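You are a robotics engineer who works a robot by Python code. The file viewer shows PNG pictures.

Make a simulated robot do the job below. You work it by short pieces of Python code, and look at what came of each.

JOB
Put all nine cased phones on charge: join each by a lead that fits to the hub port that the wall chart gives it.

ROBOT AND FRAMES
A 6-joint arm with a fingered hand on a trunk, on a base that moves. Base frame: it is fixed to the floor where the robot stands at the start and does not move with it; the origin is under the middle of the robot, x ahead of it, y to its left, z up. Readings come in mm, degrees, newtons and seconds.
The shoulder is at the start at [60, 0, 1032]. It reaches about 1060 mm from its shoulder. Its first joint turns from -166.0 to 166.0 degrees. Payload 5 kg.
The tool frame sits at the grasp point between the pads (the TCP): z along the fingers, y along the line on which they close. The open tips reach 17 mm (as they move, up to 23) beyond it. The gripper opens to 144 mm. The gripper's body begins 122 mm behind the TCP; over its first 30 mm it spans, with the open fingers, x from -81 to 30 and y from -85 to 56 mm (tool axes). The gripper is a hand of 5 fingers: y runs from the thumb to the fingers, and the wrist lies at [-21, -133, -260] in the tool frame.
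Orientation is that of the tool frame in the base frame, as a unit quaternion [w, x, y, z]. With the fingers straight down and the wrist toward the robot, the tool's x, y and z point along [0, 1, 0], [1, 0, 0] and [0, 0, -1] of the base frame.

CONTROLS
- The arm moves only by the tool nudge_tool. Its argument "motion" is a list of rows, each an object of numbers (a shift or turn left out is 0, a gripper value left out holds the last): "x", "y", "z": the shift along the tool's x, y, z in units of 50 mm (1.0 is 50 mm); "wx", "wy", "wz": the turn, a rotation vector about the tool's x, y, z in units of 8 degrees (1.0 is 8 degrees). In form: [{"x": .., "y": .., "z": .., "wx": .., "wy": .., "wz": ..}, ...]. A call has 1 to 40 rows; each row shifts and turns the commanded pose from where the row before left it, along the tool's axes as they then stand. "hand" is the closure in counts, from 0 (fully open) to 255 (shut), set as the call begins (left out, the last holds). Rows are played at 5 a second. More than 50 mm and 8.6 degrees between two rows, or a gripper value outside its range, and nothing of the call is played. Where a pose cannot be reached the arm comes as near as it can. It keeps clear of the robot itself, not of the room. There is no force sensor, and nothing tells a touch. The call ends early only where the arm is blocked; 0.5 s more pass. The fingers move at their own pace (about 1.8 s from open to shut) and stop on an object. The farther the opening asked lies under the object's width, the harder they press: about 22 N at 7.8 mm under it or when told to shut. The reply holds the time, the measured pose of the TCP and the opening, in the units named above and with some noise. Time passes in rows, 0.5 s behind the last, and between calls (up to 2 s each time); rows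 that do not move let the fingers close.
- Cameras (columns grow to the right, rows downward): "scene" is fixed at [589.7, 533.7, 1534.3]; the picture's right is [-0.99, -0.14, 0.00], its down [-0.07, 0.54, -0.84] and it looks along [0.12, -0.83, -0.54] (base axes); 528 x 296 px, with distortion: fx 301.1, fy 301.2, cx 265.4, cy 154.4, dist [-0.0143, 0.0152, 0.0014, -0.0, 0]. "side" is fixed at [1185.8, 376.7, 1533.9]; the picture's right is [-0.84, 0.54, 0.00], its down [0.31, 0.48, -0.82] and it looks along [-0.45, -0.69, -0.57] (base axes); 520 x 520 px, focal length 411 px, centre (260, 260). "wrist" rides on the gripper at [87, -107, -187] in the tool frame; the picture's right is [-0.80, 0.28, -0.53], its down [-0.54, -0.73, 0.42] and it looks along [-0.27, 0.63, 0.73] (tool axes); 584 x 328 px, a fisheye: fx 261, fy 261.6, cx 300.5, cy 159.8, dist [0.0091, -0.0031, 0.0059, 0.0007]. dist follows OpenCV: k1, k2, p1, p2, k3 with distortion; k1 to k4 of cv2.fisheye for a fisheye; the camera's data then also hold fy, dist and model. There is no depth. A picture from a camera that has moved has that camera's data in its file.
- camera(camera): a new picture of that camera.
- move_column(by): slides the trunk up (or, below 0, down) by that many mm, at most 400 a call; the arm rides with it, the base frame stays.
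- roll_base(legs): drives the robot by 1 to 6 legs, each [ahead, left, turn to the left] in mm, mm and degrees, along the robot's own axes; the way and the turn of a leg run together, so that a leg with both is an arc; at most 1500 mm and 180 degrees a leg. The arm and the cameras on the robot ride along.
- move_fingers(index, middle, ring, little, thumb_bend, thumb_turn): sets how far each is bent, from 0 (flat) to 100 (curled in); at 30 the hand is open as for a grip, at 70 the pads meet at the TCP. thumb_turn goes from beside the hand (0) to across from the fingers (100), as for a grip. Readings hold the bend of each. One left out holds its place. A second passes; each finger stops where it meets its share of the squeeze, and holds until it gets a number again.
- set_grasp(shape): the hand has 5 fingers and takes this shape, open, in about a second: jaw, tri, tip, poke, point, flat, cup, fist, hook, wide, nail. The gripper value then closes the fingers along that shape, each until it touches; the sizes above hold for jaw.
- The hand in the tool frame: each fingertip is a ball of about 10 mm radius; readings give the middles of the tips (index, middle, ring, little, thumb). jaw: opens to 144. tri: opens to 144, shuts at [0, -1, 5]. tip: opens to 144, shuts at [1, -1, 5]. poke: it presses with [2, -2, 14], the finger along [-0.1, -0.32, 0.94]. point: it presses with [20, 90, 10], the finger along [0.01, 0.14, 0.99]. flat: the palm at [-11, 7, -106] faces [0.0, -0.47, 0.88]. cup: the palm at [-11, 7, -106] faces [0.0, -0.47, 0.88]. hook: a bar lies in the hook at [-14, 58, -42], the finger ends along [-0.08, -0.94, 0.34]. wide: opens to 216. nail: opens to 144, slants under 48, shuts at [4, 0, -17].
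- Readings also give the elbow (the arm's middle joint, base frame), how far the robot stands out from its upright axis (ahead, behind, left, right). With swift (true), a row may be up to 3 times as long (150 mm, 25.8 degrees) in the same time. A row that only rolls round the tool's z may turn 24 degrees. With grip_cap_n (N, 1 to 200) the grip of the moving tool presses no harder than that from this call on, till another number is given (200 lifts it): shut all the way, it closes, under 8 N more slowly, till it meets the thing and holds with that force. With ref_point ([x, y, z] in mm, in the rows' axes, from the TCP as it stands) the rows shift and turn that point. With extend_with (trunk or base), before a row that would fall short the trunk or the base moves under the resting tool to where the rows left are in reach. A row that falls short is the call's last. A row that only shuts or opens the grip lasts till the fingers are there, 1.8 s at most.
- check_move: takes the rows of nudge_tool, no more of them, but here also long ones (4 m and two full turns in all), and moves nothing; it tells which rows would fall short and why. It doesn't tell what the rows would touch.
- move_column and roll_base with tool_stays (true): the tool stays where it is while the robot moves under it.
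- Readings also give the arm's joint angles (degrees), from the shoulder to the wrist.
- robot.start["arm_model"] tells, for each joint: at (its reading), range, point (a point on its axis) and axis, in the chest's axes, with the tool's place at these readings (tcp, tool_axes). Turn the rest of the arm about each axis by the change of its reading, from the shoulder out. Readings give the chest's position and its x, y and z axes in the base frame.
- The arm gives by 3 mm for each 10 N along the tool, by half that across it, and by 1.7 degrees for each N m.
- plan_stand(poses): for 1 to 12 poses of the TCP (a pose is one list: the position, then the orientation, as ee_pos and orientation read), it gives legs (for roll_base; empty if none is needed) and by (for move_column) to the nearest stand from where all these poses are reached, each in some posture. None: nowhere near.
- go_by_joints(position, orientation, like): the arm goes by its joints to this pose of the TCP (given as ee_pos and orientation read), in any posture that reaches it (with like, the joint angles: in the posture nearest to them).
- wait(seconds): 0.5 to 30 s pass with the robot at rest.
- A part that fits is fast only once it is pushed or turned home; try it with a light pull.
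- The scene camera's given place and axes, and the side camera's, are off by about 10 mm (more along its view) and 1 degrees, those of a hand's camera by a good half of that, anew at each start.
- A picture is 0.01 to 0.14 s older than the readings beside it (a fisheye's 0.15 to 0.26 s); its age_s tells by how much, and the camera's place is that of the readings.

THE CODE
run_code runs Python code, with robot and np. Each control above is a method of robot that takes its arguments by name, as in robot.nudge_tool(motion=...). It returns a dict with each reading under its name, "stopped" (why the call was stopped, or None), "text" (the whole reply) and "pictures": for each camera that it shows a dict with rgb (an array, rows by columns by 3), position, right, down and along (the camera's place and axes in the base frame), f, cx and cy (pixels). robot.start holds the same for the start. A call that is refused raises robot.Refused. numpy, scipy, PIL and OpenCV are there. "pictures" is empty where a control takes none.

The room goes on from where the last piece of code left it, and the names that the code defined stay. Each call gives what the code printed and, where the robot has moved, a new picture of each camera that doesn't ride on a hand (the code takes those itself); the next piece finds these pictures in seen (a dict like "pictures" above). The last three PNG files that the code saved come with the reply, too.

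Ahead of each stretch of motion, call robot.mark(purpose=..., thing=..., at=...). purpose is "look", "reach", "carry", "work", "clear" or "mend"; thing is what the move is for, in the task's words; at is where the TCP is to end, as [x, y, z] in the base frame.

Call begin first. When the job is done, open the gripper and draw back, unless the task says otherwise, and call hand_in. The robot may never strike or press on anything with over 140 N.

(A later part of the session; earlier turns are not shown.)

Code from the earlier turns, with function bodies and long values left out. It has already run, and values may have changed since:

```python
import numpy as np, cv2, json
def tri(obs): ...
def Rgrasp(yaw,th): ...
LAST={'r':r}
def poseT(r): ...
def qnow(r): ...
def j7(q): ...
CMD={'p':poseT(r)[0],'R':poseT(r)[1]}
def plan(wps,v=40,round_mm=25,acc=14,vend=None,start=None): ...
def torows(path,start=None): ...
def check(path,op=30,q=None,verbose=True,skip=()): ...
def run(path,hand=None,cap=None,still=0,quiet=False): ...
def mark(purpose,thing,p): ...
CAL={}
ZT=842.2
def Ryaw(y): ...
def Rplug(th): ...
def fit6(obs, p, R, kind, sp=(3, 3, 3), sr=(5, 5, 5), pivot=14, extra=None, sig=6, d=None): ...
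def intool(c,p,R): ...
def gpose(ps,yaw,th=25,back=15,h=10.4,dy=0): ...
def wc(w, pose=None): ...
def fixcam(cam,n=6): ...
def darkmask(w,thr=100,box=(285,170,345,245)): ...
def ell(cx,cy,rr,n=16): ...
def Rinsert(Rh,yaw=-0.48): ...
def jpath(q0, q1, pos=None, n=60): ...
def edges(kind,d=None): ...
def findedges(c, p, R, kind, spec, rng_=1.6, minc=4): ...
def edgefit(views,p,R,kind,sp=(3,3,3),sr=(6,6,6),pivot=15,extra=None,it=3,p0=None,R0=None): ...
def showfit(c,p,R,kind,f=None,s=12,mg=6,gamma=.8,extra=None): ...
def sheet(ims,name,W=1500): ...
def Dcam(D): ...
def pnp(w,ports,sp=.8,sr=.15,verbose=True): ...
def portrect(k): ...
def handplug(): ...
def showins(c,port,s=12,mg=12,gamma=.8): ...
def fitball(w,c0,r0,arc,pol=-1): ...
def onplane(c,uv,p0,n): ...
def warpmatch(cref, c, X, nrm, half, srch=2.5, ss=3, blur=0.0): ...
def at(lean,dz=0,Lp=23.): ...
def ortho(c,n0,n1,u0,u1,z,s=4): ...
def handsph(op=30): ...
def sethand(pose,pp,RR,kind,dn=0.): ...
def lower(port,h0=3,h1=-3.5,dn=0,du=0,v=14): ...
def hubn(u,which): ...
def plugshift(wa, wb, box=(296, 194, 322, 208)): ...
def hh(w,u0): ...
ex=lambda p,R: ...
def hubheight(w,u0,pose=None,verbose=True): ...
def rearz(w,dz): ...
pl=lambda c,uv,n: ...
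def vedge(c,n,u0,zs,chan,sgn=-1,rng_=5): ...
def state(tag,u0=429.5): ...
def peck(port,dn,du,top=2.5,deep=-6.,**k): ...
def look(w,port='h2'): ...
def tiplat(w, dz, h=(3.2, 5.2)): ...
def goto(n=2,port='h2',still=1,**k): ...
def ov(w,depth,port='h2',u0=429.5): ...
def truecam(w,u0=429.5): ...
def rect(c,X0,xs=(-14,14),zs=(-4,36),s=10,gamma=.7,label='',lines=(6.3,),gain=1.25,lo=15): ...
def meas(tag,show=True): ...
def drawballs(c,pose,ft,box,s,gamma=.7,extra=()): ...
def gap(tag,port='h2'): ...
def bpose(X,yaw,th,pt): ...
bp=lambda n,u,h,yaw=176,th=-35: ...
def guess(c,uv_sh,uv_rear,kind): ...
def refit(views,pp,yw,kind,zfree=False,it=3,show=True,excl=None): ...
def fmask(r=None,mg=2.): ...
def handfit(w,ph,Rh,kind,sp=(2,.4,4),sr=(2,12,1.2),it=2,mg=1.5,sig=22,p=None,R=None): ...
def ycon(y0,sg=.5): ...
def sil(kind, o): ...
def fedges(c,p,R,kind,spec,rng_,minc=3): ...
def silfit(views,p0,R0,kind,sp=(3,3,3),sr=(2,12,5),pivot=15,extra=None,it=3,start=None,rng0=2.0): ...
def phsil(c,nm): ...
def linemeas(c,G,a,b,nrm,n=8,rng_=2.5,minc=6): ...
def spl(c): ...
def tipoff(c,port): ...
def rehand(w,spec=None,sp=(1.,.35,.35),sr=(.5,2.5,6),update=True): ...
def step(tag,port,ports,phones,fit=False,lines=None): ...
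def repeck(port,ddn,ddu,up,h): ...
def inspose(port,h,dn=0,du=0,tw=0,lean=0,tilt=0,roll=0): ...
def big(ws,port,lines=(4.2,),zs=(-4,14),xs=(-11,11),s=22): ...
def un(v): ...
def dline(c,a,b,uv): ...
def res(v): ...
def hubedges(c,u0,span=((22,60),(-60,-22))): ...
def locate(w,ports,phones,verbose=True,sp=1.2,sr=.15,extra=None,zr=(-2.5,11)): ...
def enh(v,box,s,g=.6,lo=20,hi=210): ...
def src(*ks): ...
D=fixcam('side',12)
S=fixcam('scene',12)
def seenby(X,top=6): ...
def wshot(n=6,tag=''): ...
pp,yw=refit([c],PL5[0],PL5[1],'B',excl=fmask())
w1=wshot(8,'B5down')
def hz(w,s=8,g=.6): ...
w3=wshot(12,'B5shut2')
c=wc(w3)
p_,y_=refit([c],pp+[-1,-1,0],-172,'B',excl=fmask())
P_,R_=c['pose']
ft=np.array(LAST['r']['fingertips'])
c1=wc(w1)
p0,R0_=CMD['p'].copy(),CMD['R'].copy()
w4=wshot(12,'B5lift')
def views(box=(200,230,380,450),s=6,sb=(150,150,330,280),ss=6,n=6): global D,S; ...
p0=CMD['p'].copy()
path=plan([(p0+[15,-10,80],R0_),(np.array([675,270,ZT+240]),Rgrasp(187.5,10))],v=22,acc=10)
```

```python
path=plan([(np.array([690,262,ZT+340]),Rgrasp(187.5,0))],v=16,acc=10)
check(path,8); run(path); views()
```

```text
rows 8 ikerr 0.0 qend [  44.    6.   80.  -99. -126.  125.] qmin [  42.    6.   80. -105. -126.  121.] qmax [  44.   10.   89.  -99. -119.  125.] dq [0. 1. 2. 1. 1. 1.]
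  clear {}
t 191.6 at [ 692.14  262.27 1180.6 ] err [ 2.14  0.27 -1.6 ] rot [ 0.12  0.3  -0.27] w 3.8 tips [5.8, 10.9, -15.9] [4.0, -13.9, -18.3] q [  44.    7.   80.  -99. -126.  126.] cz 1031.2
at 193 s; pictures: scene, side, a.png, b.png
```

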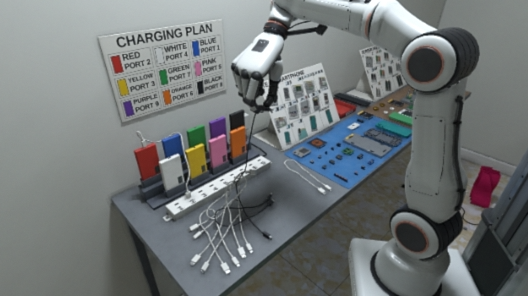

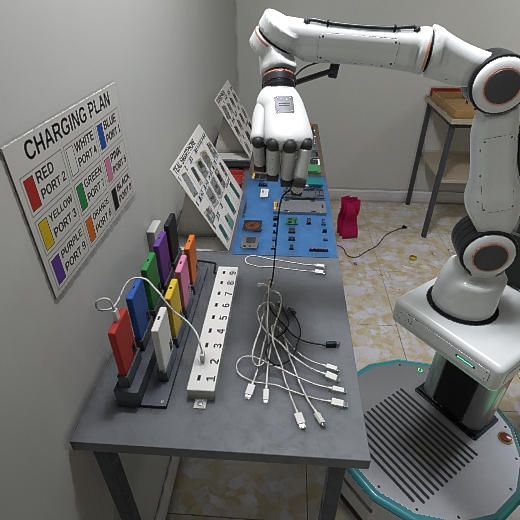

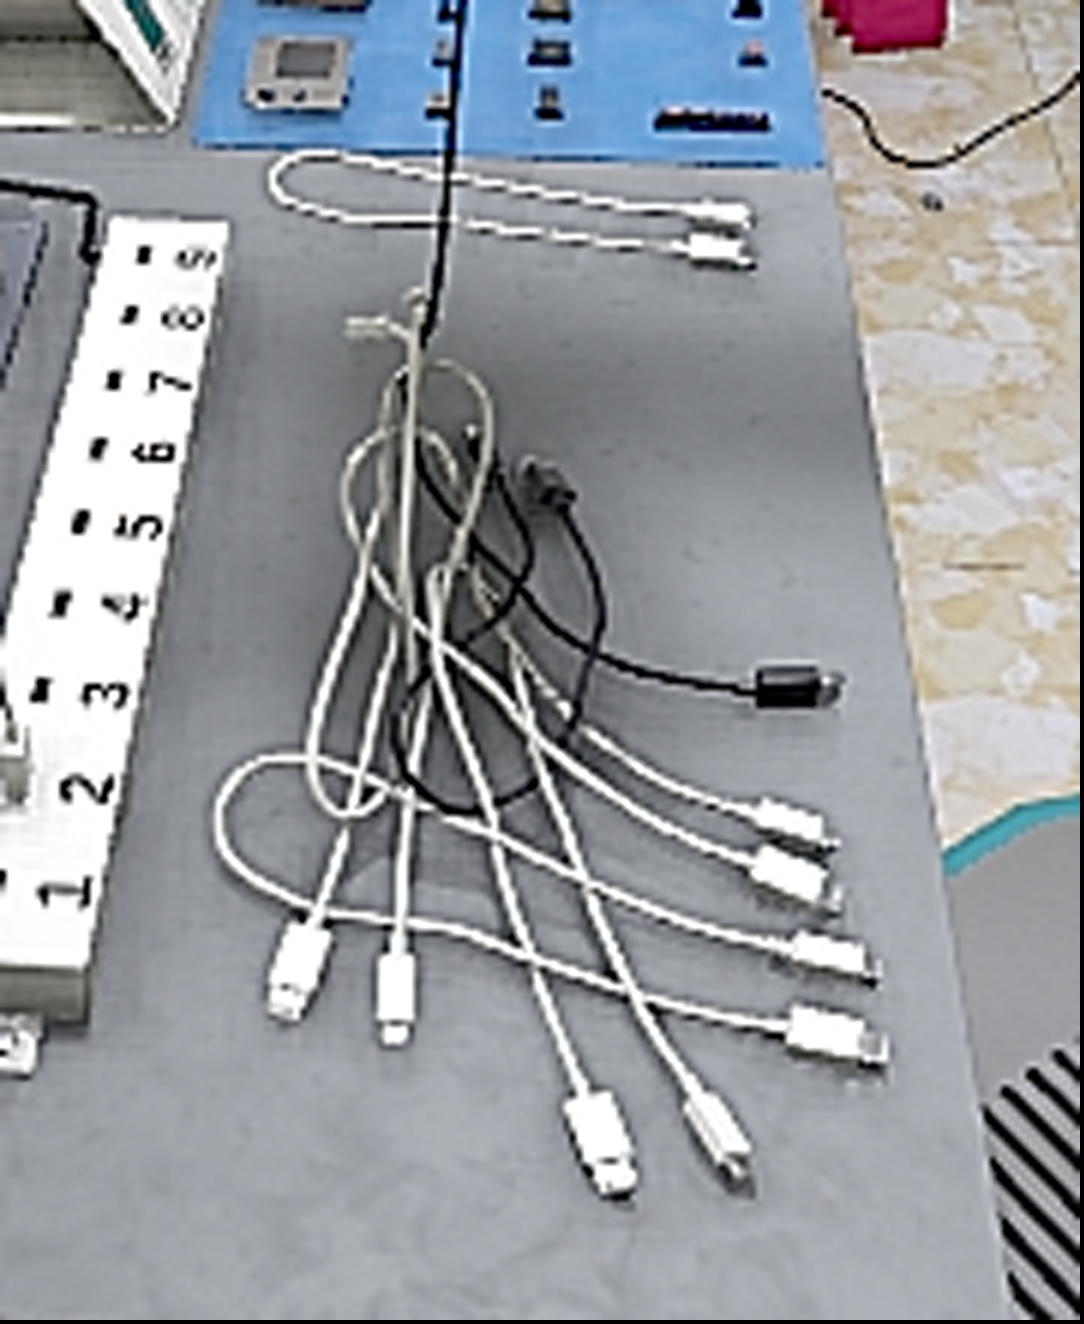

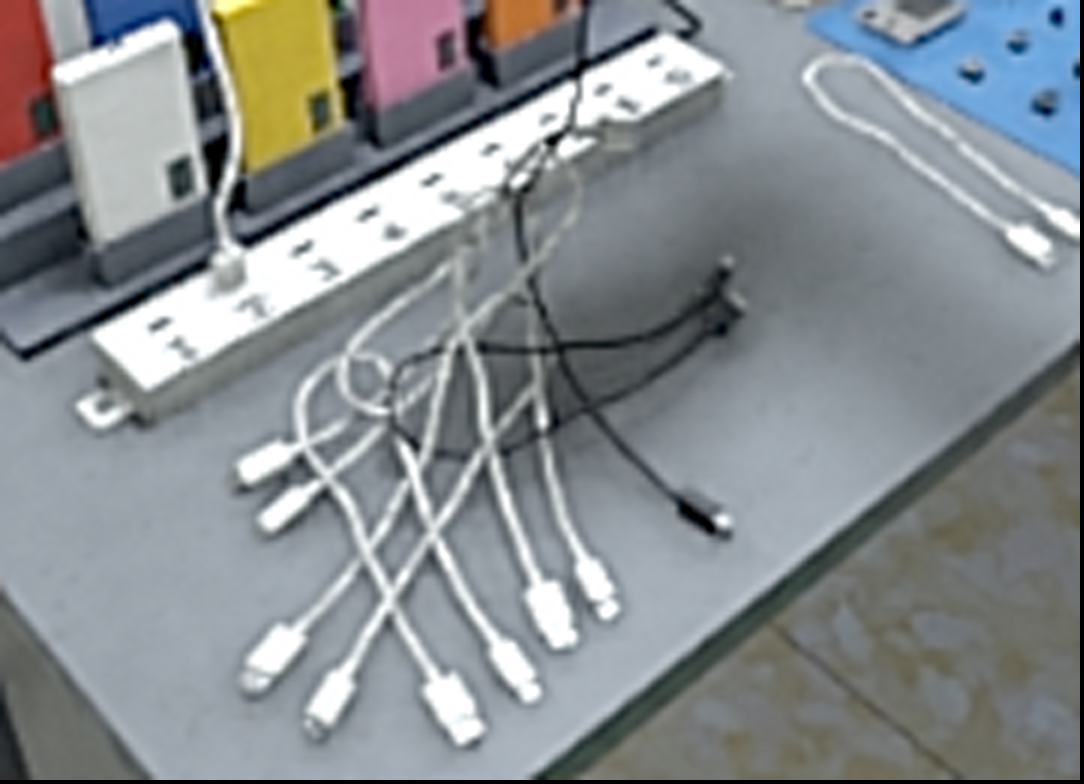

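```python
w=wshot(12,'B5ex1'); D=fixcam('side',16); S=fixcam('scene',16)
sheet([enh(w,(200,120,460,328),6,g=.6)],'a.png',1700)
sheet([enh(D,(250,275,310,370),13,g=.7,lo=10,hi=215),enh(S,(205,150,280,245),12,g=1.,lo=30,hi=255)],'b.png',1800)
print(tri([(D,[271,287]),(S,[244.5,171])]))
```

```text
(array([729.07, 301.83, 979.82]), [array([-0.41, -2.  ]), array([-0.38,  1.39])])
at 193 s; pictures: a.png, b.png
```

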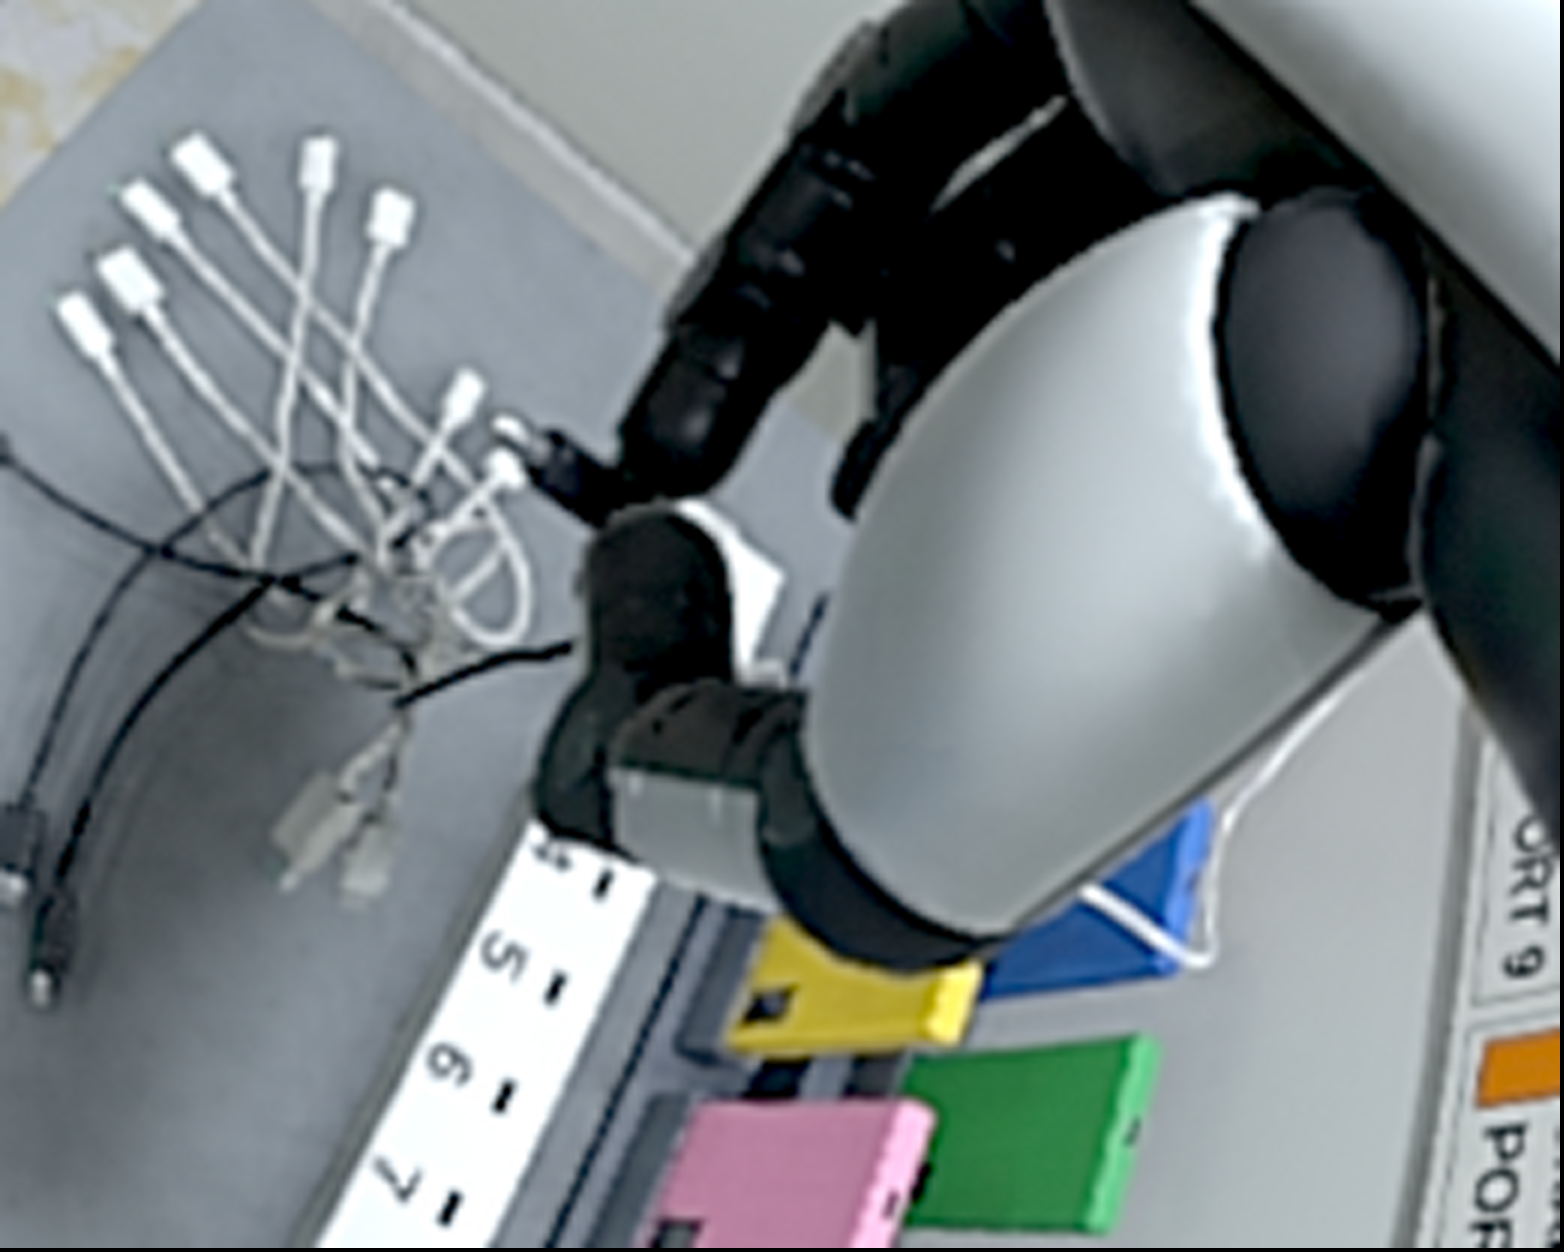

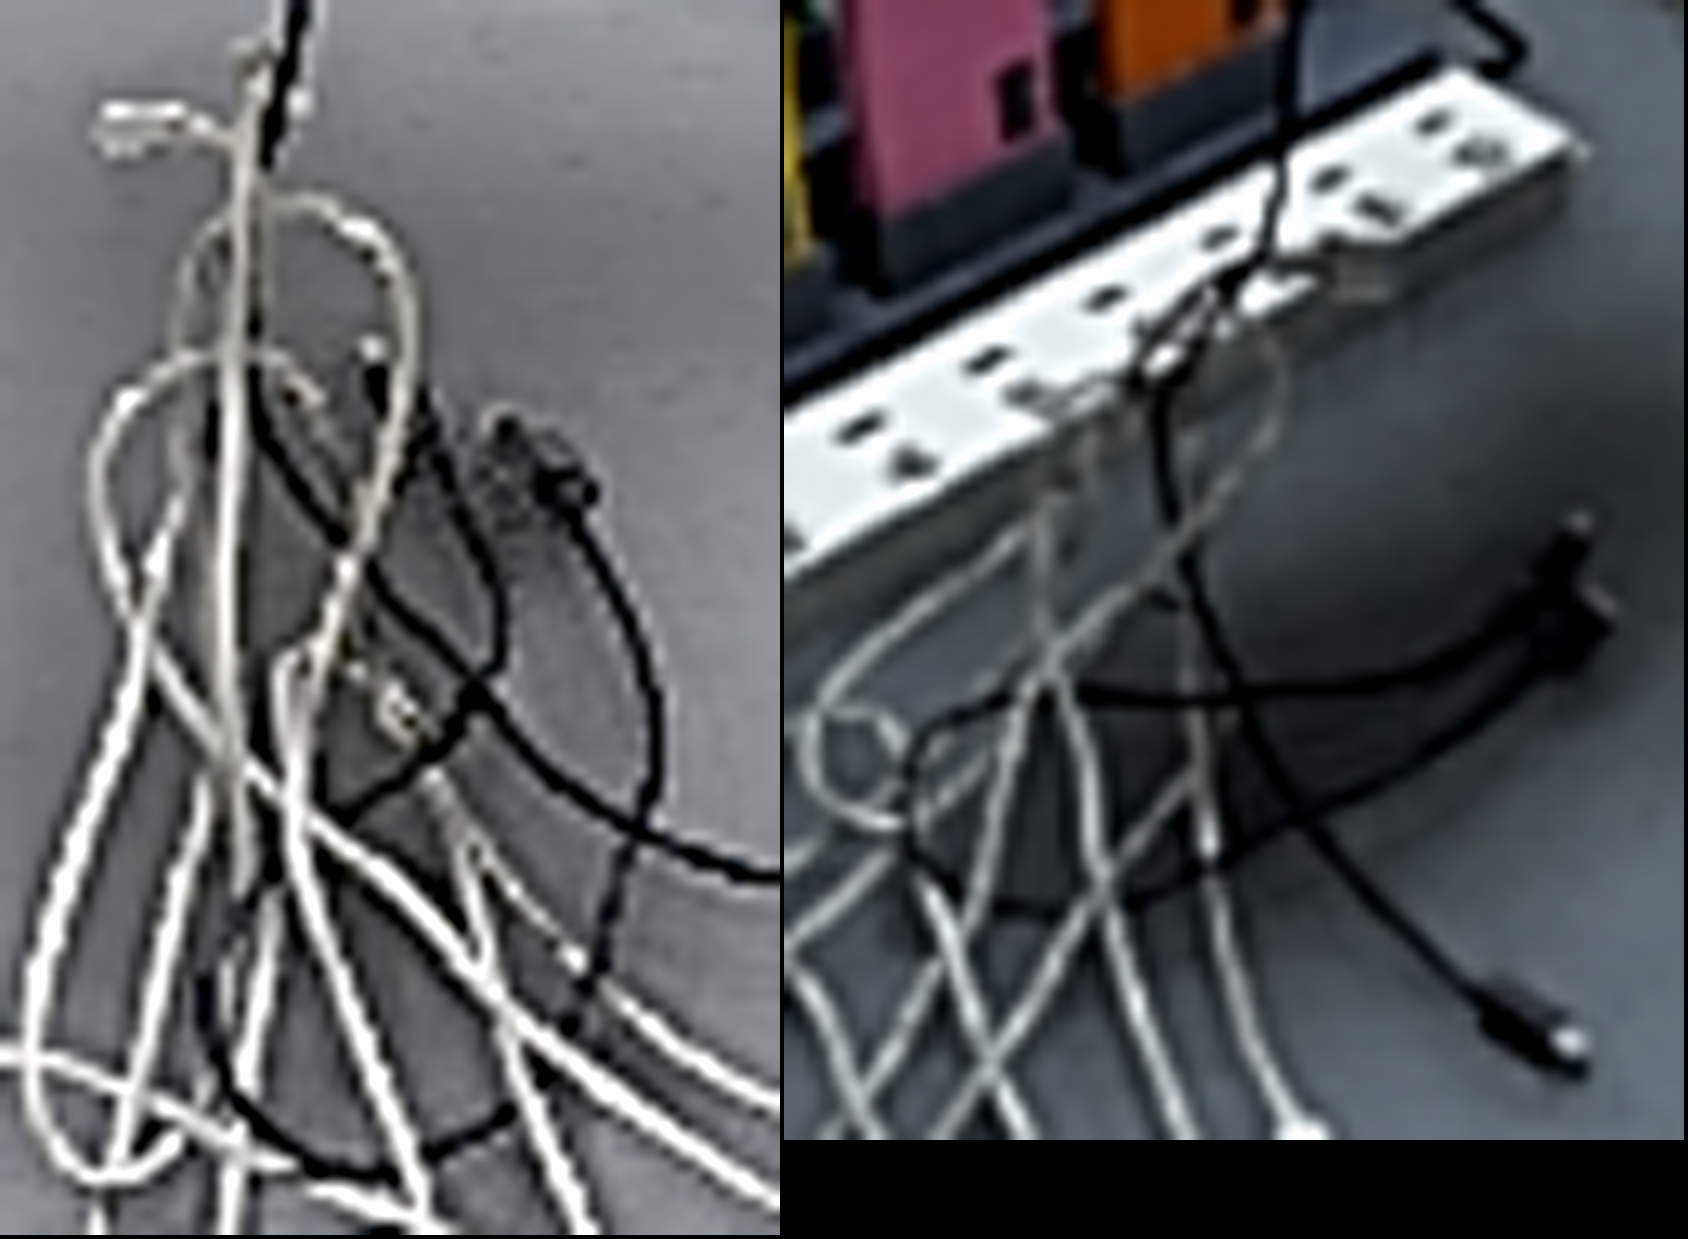

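```python
def runs(path,still=0,**kw):
    path=list(path)+[path[-1]]*still
    r=robot.nudge_tool(motion=torows(path),**kw); LAST['r']=r; CMD['p'],CMD['R']=path[-1]
    if r['stopped']: print('STOPPED',r['stopped'])
    p,R=poseT(r); print('t',r['t'],'at',p,'err',p-CMD['p'],'w',r['gripper_width'],'tips',r['fingertips'][0],r['fingertips'][4],'q',qnow(r).round(0)); return r
p0,R0_=CMD['p'].copy(),CMD['R'].copy()
mark('work','black lead: shake it free of the pile',p0+[0,0,40])
zs=[-50,25,-40,35,-30,45,-25,40]
runs([(p0+[0,0,z],R0_) for z in zs],still=1,swift=True); views()
w=wshot(8,'B5ex2'); sheet([enh(w,(200,120,460,328),5,g=.6)],'c.png',1700)
```

```text
t 194.9 at [ 692.15  260.77 1222.1 ] err [ 2.15 -1.23 -0.1 ] w 3.7 tips [5.8, 10.9, -15.9] [4.0, -13.9, -18.3] q [  44.    8.   73.  -93. -134.  134.]
at 196 s; pictures: scene, side, a.png, b.png, c.png
```

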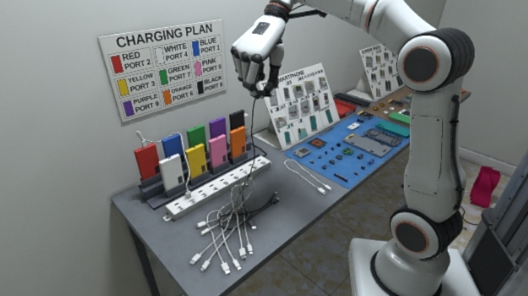

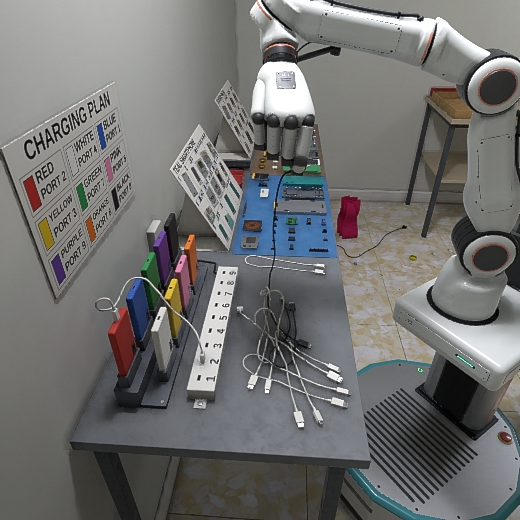

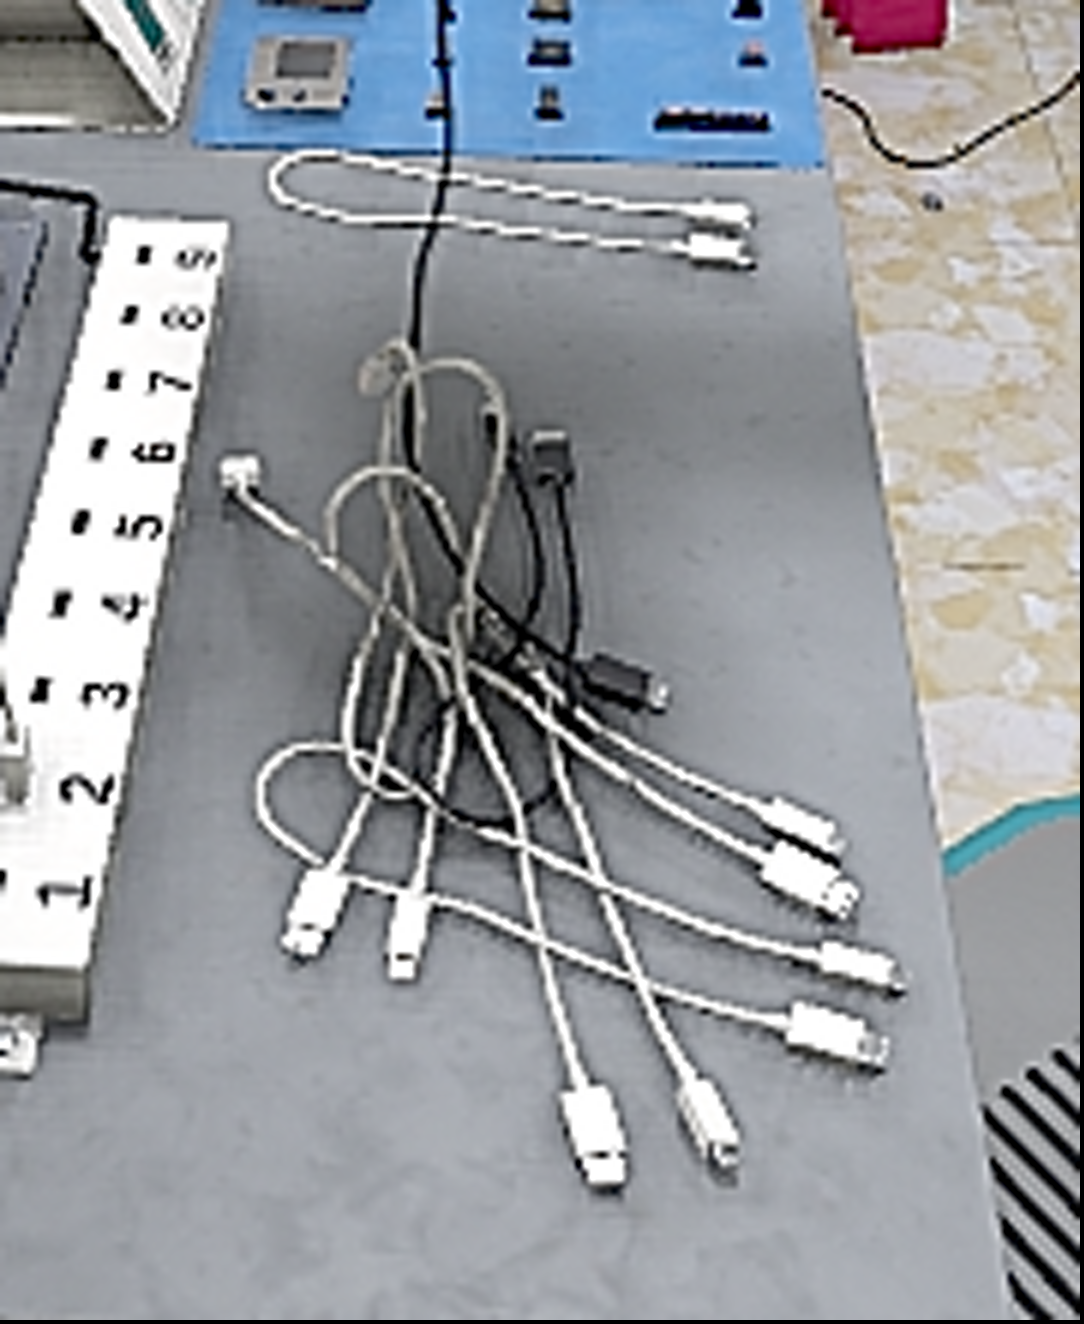

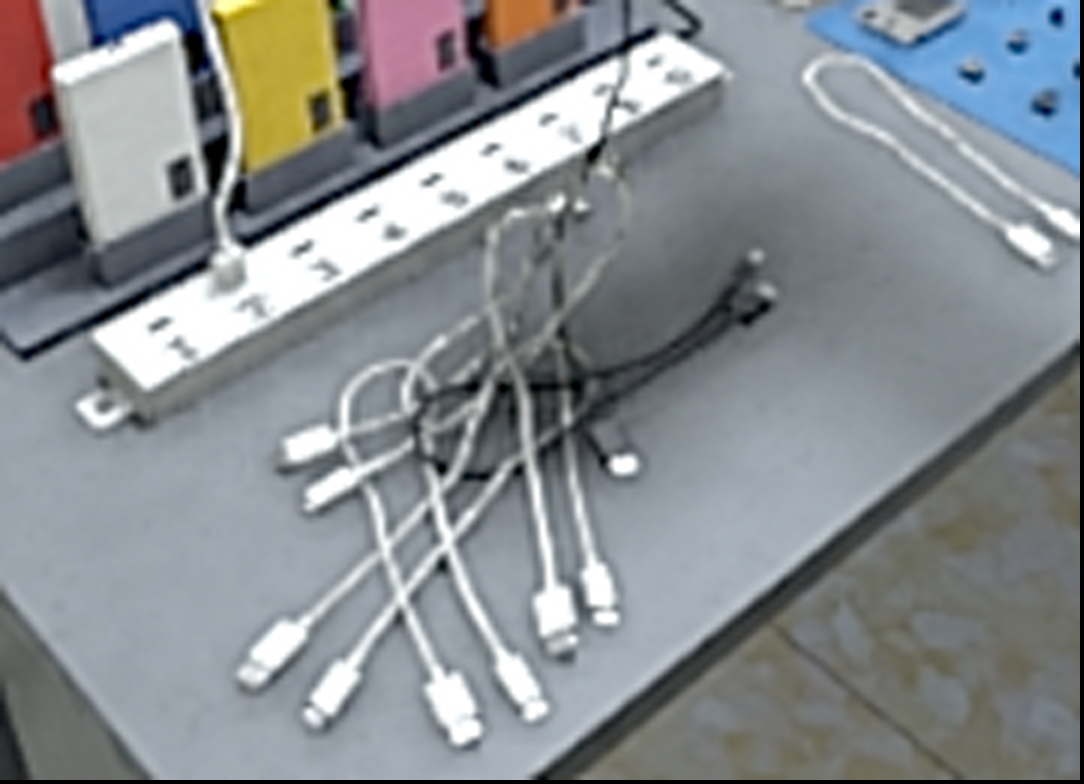

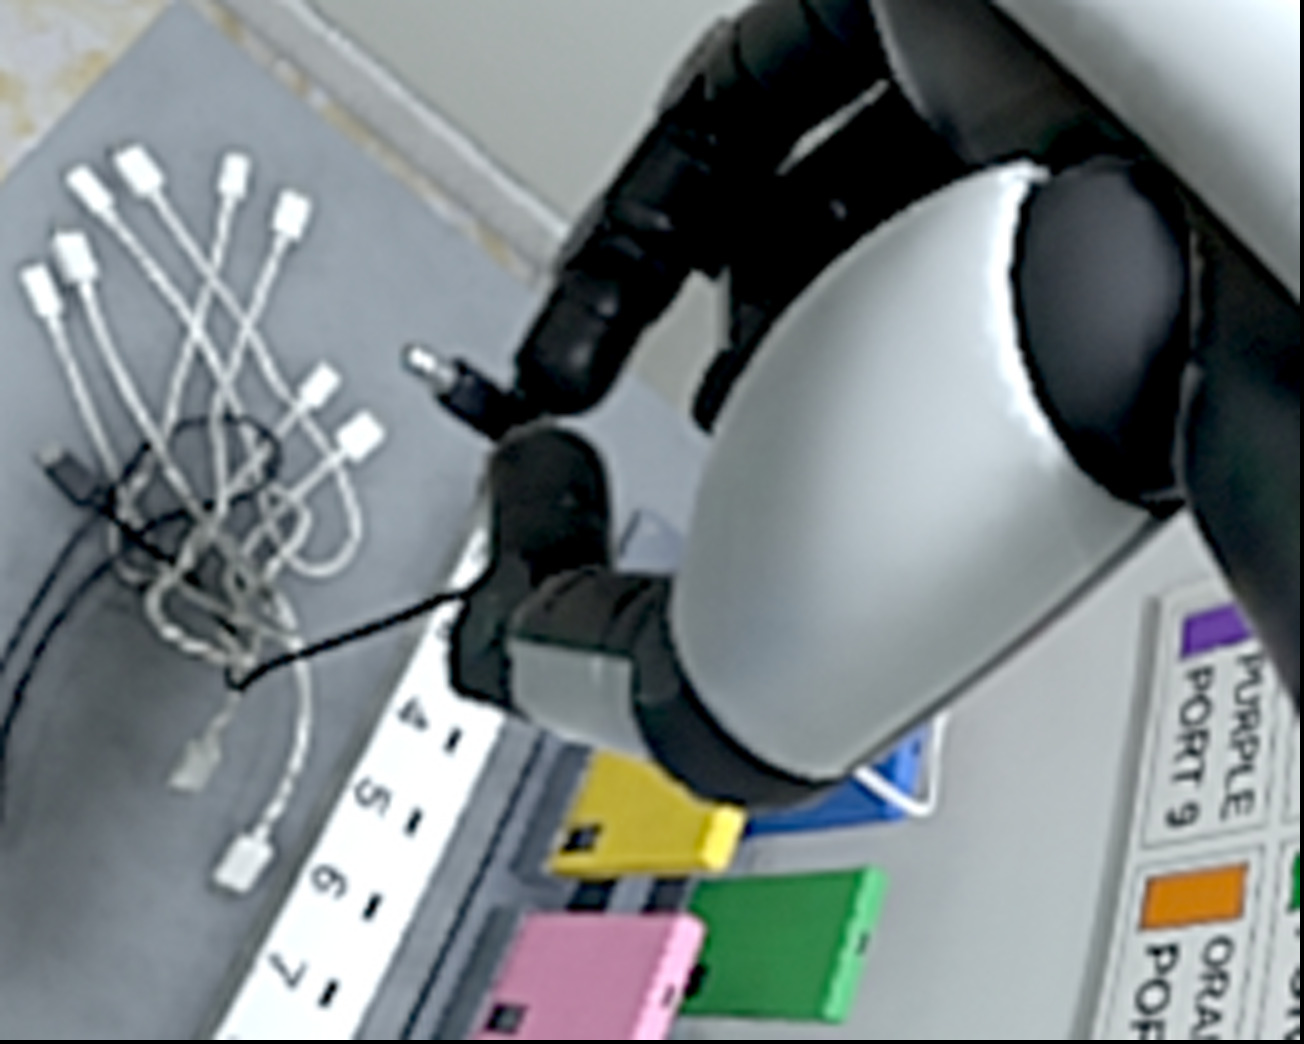

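```python
p0=CMD['p'].copy()
zs=[-35,35,-20,55,0,75,20,90]
path=[(p0+[z*.1,0,z],Rgrasp(187.5,-i*1.5)) for i,z in enumerate(zs)]
check(path,8); runs(path,still=1,swift=True); views()
w=wshot(8,'B5ex3'); sheet([enh(w,(200,120,460,328),5,g=.6)],'c.png',1700)
```

```text
rows 8 ikerr 0.0 qend [  45.    7.   60.  -85. -140.  140.] qmin [  44.    2.   60.  -98. -141.  124.] qmax [  45.    9.   80.  -85. -126.  142.] dq [ 0.  6. 17. 12. 15. 17.]
  clear {}
t 197.9 at [ 701.39  260.52 1311.7 ] err [ 2.39 -1.48 -0.5 ] w 3.5 tips [5.8, 10.9, -15.9] [4.2, -14.3, -18.0] q [  45.    8.   60.  -86. -139.  140.]
at 199 s; pictures: scene, side, a.png, b.png, c.png
```

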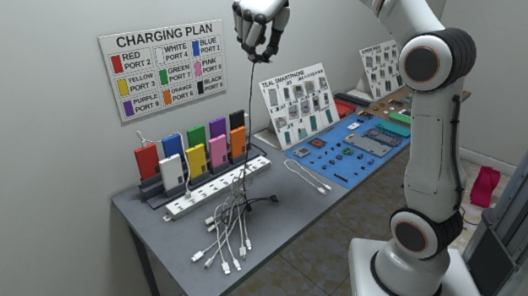

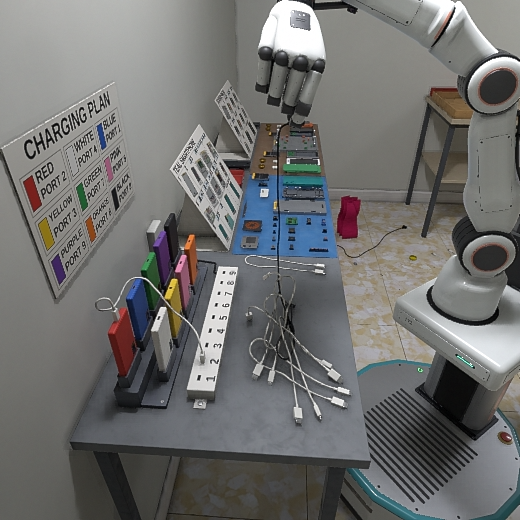

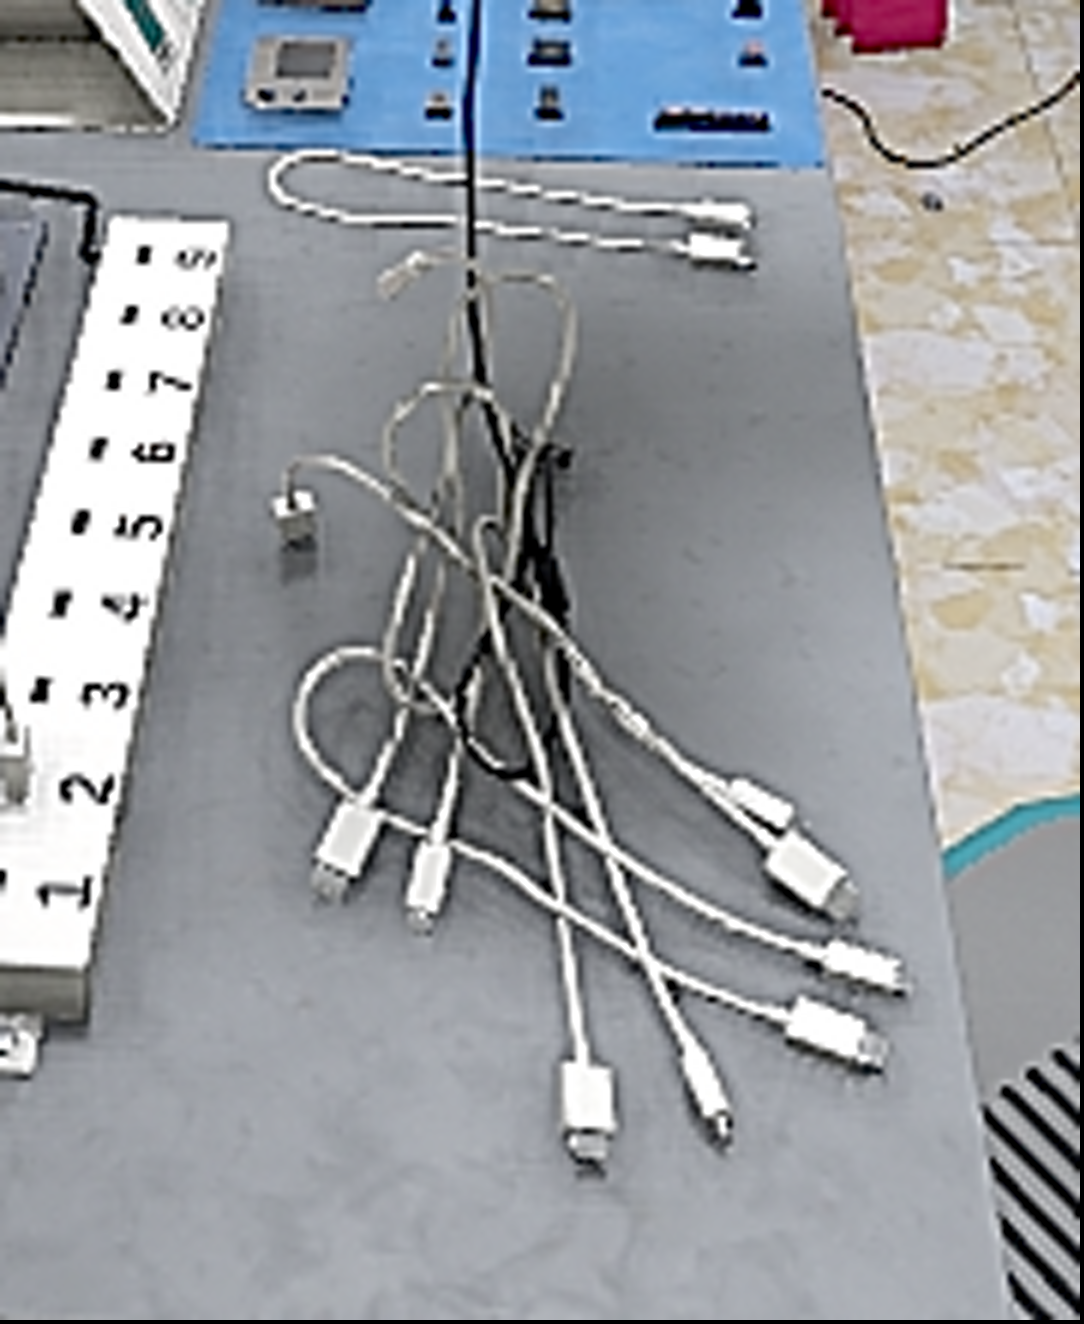

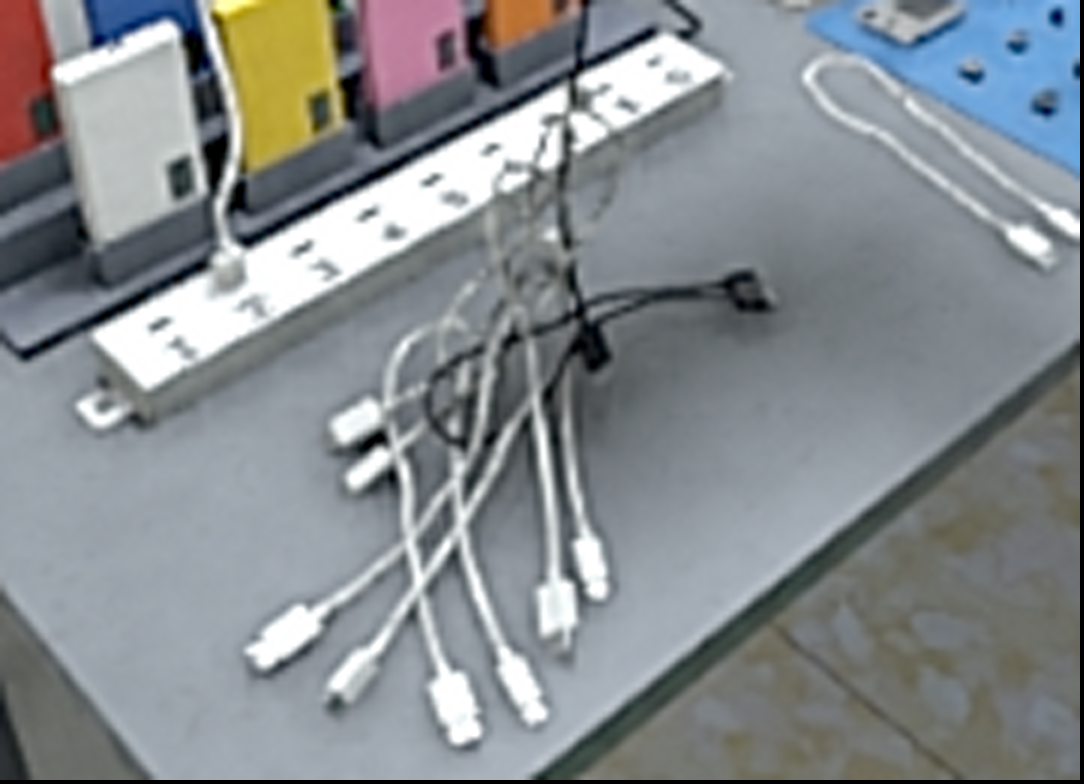

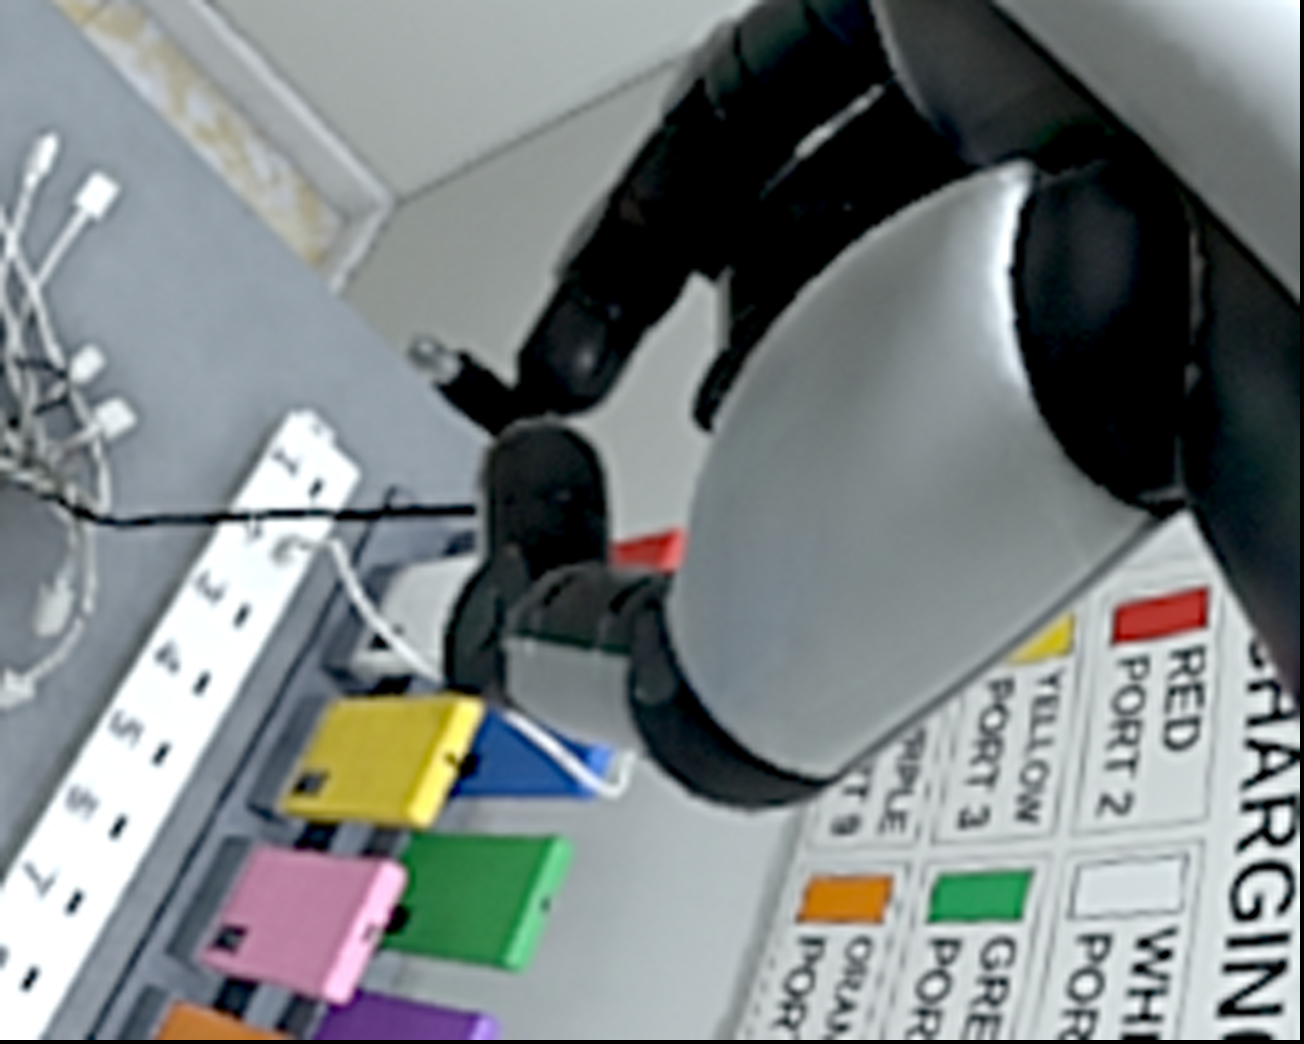

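```python
p0,R0_=CMD['p'].copy(),CMD['R'].copy()
seq=[(0,-10,-55),(0,10,25),(0,-10,-50),(0,10,35),(0,-10,-40),(0,0,50)]
path=[(p0+np.array(s),R0_) for s in seq]
check(path,8); runs(path,still=1,swift=True); views()
```

```text
rows 6 ikerr 0.0 qend [  45.   14.   42.  -67. -158.  163.] qmin [  44.    3.   42.  -95. -158.  125.] qmax [  46.   14.   73.  -67. -128.  163.] dq [ 3. 10. 27. 25. 27. 34.]
  clear {}
t 201.5 at [ 702.63  260.71 1360.9 ] err [ 3.63 -1.29 -1.3 ] w 4.2 tips [5.8, 10.9, -15.9] [2.7, -14.1, -18.0] q [  45.   15.   42.  -68. -157.  162.]
at 203 s; pictures: scene, side, a.png, b.png
```

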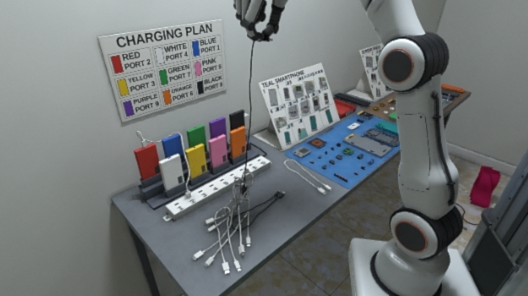

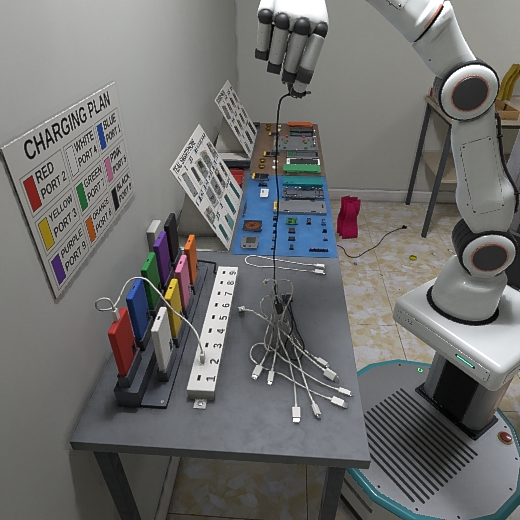

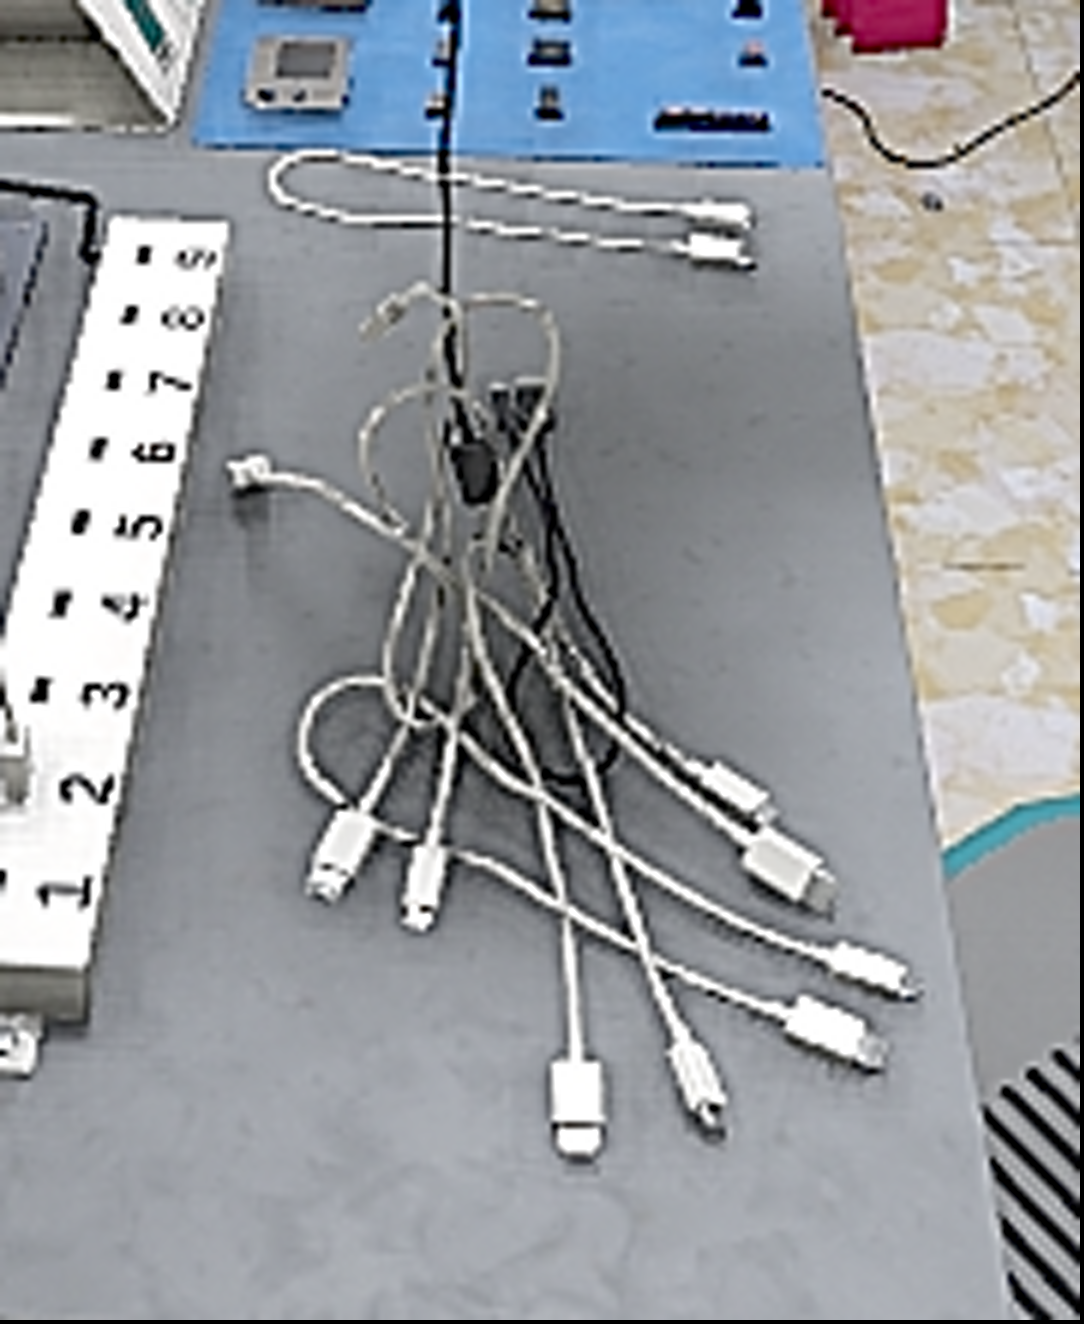

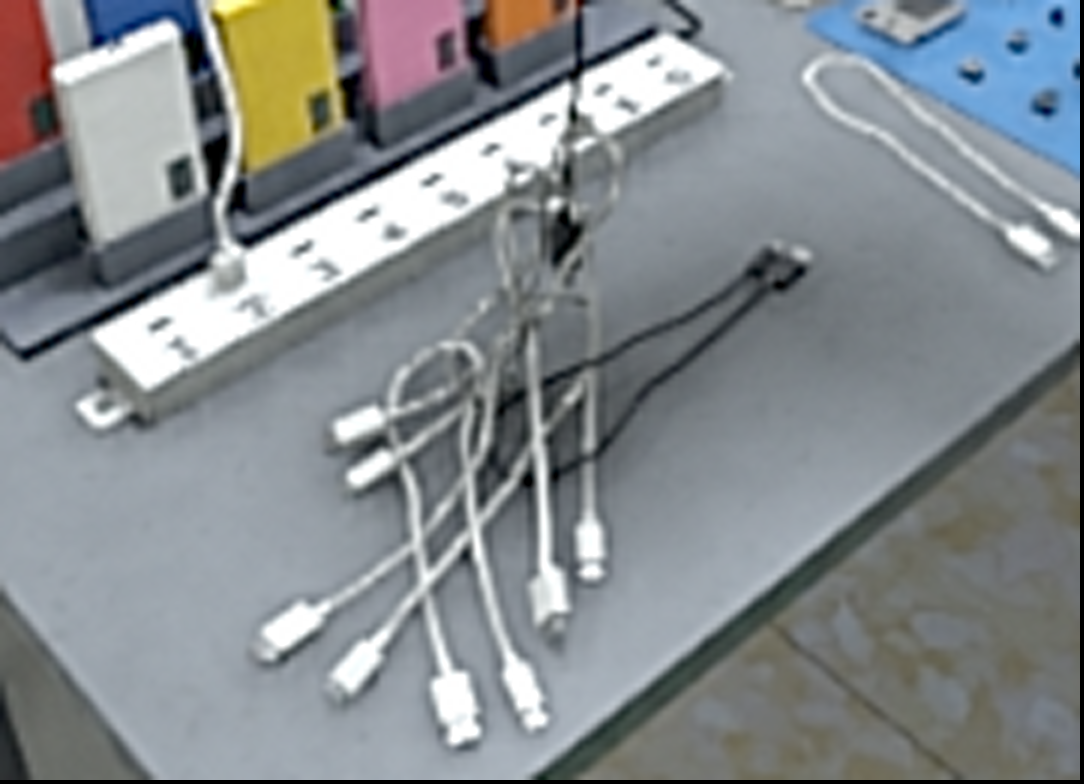

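```python
p0,R0_=CMD['p'].copy(),CMD['R'].copy()
seq=[(0,-10,-90),(0,10,-5),(0,-10,-90),(0,10,-5),(0,-10,-90),(0,0,-5)]
path=[(p0+np.array(s),R0_) for s in seq]
runs(path,still=1,swift=True); views()
```

```text
t 206.5 at [ 700.16  261.97 1353.6 ] err [ 1.16 -0.03 -3.6 ] w 3.9 tips [5.8, 10.9, -15.9] [2.7, -14.1, -18.0] q [  45.   13.   46.  -72. -153.  157.]
at 207 s; pictures: scene, side, a.png, b.png
```

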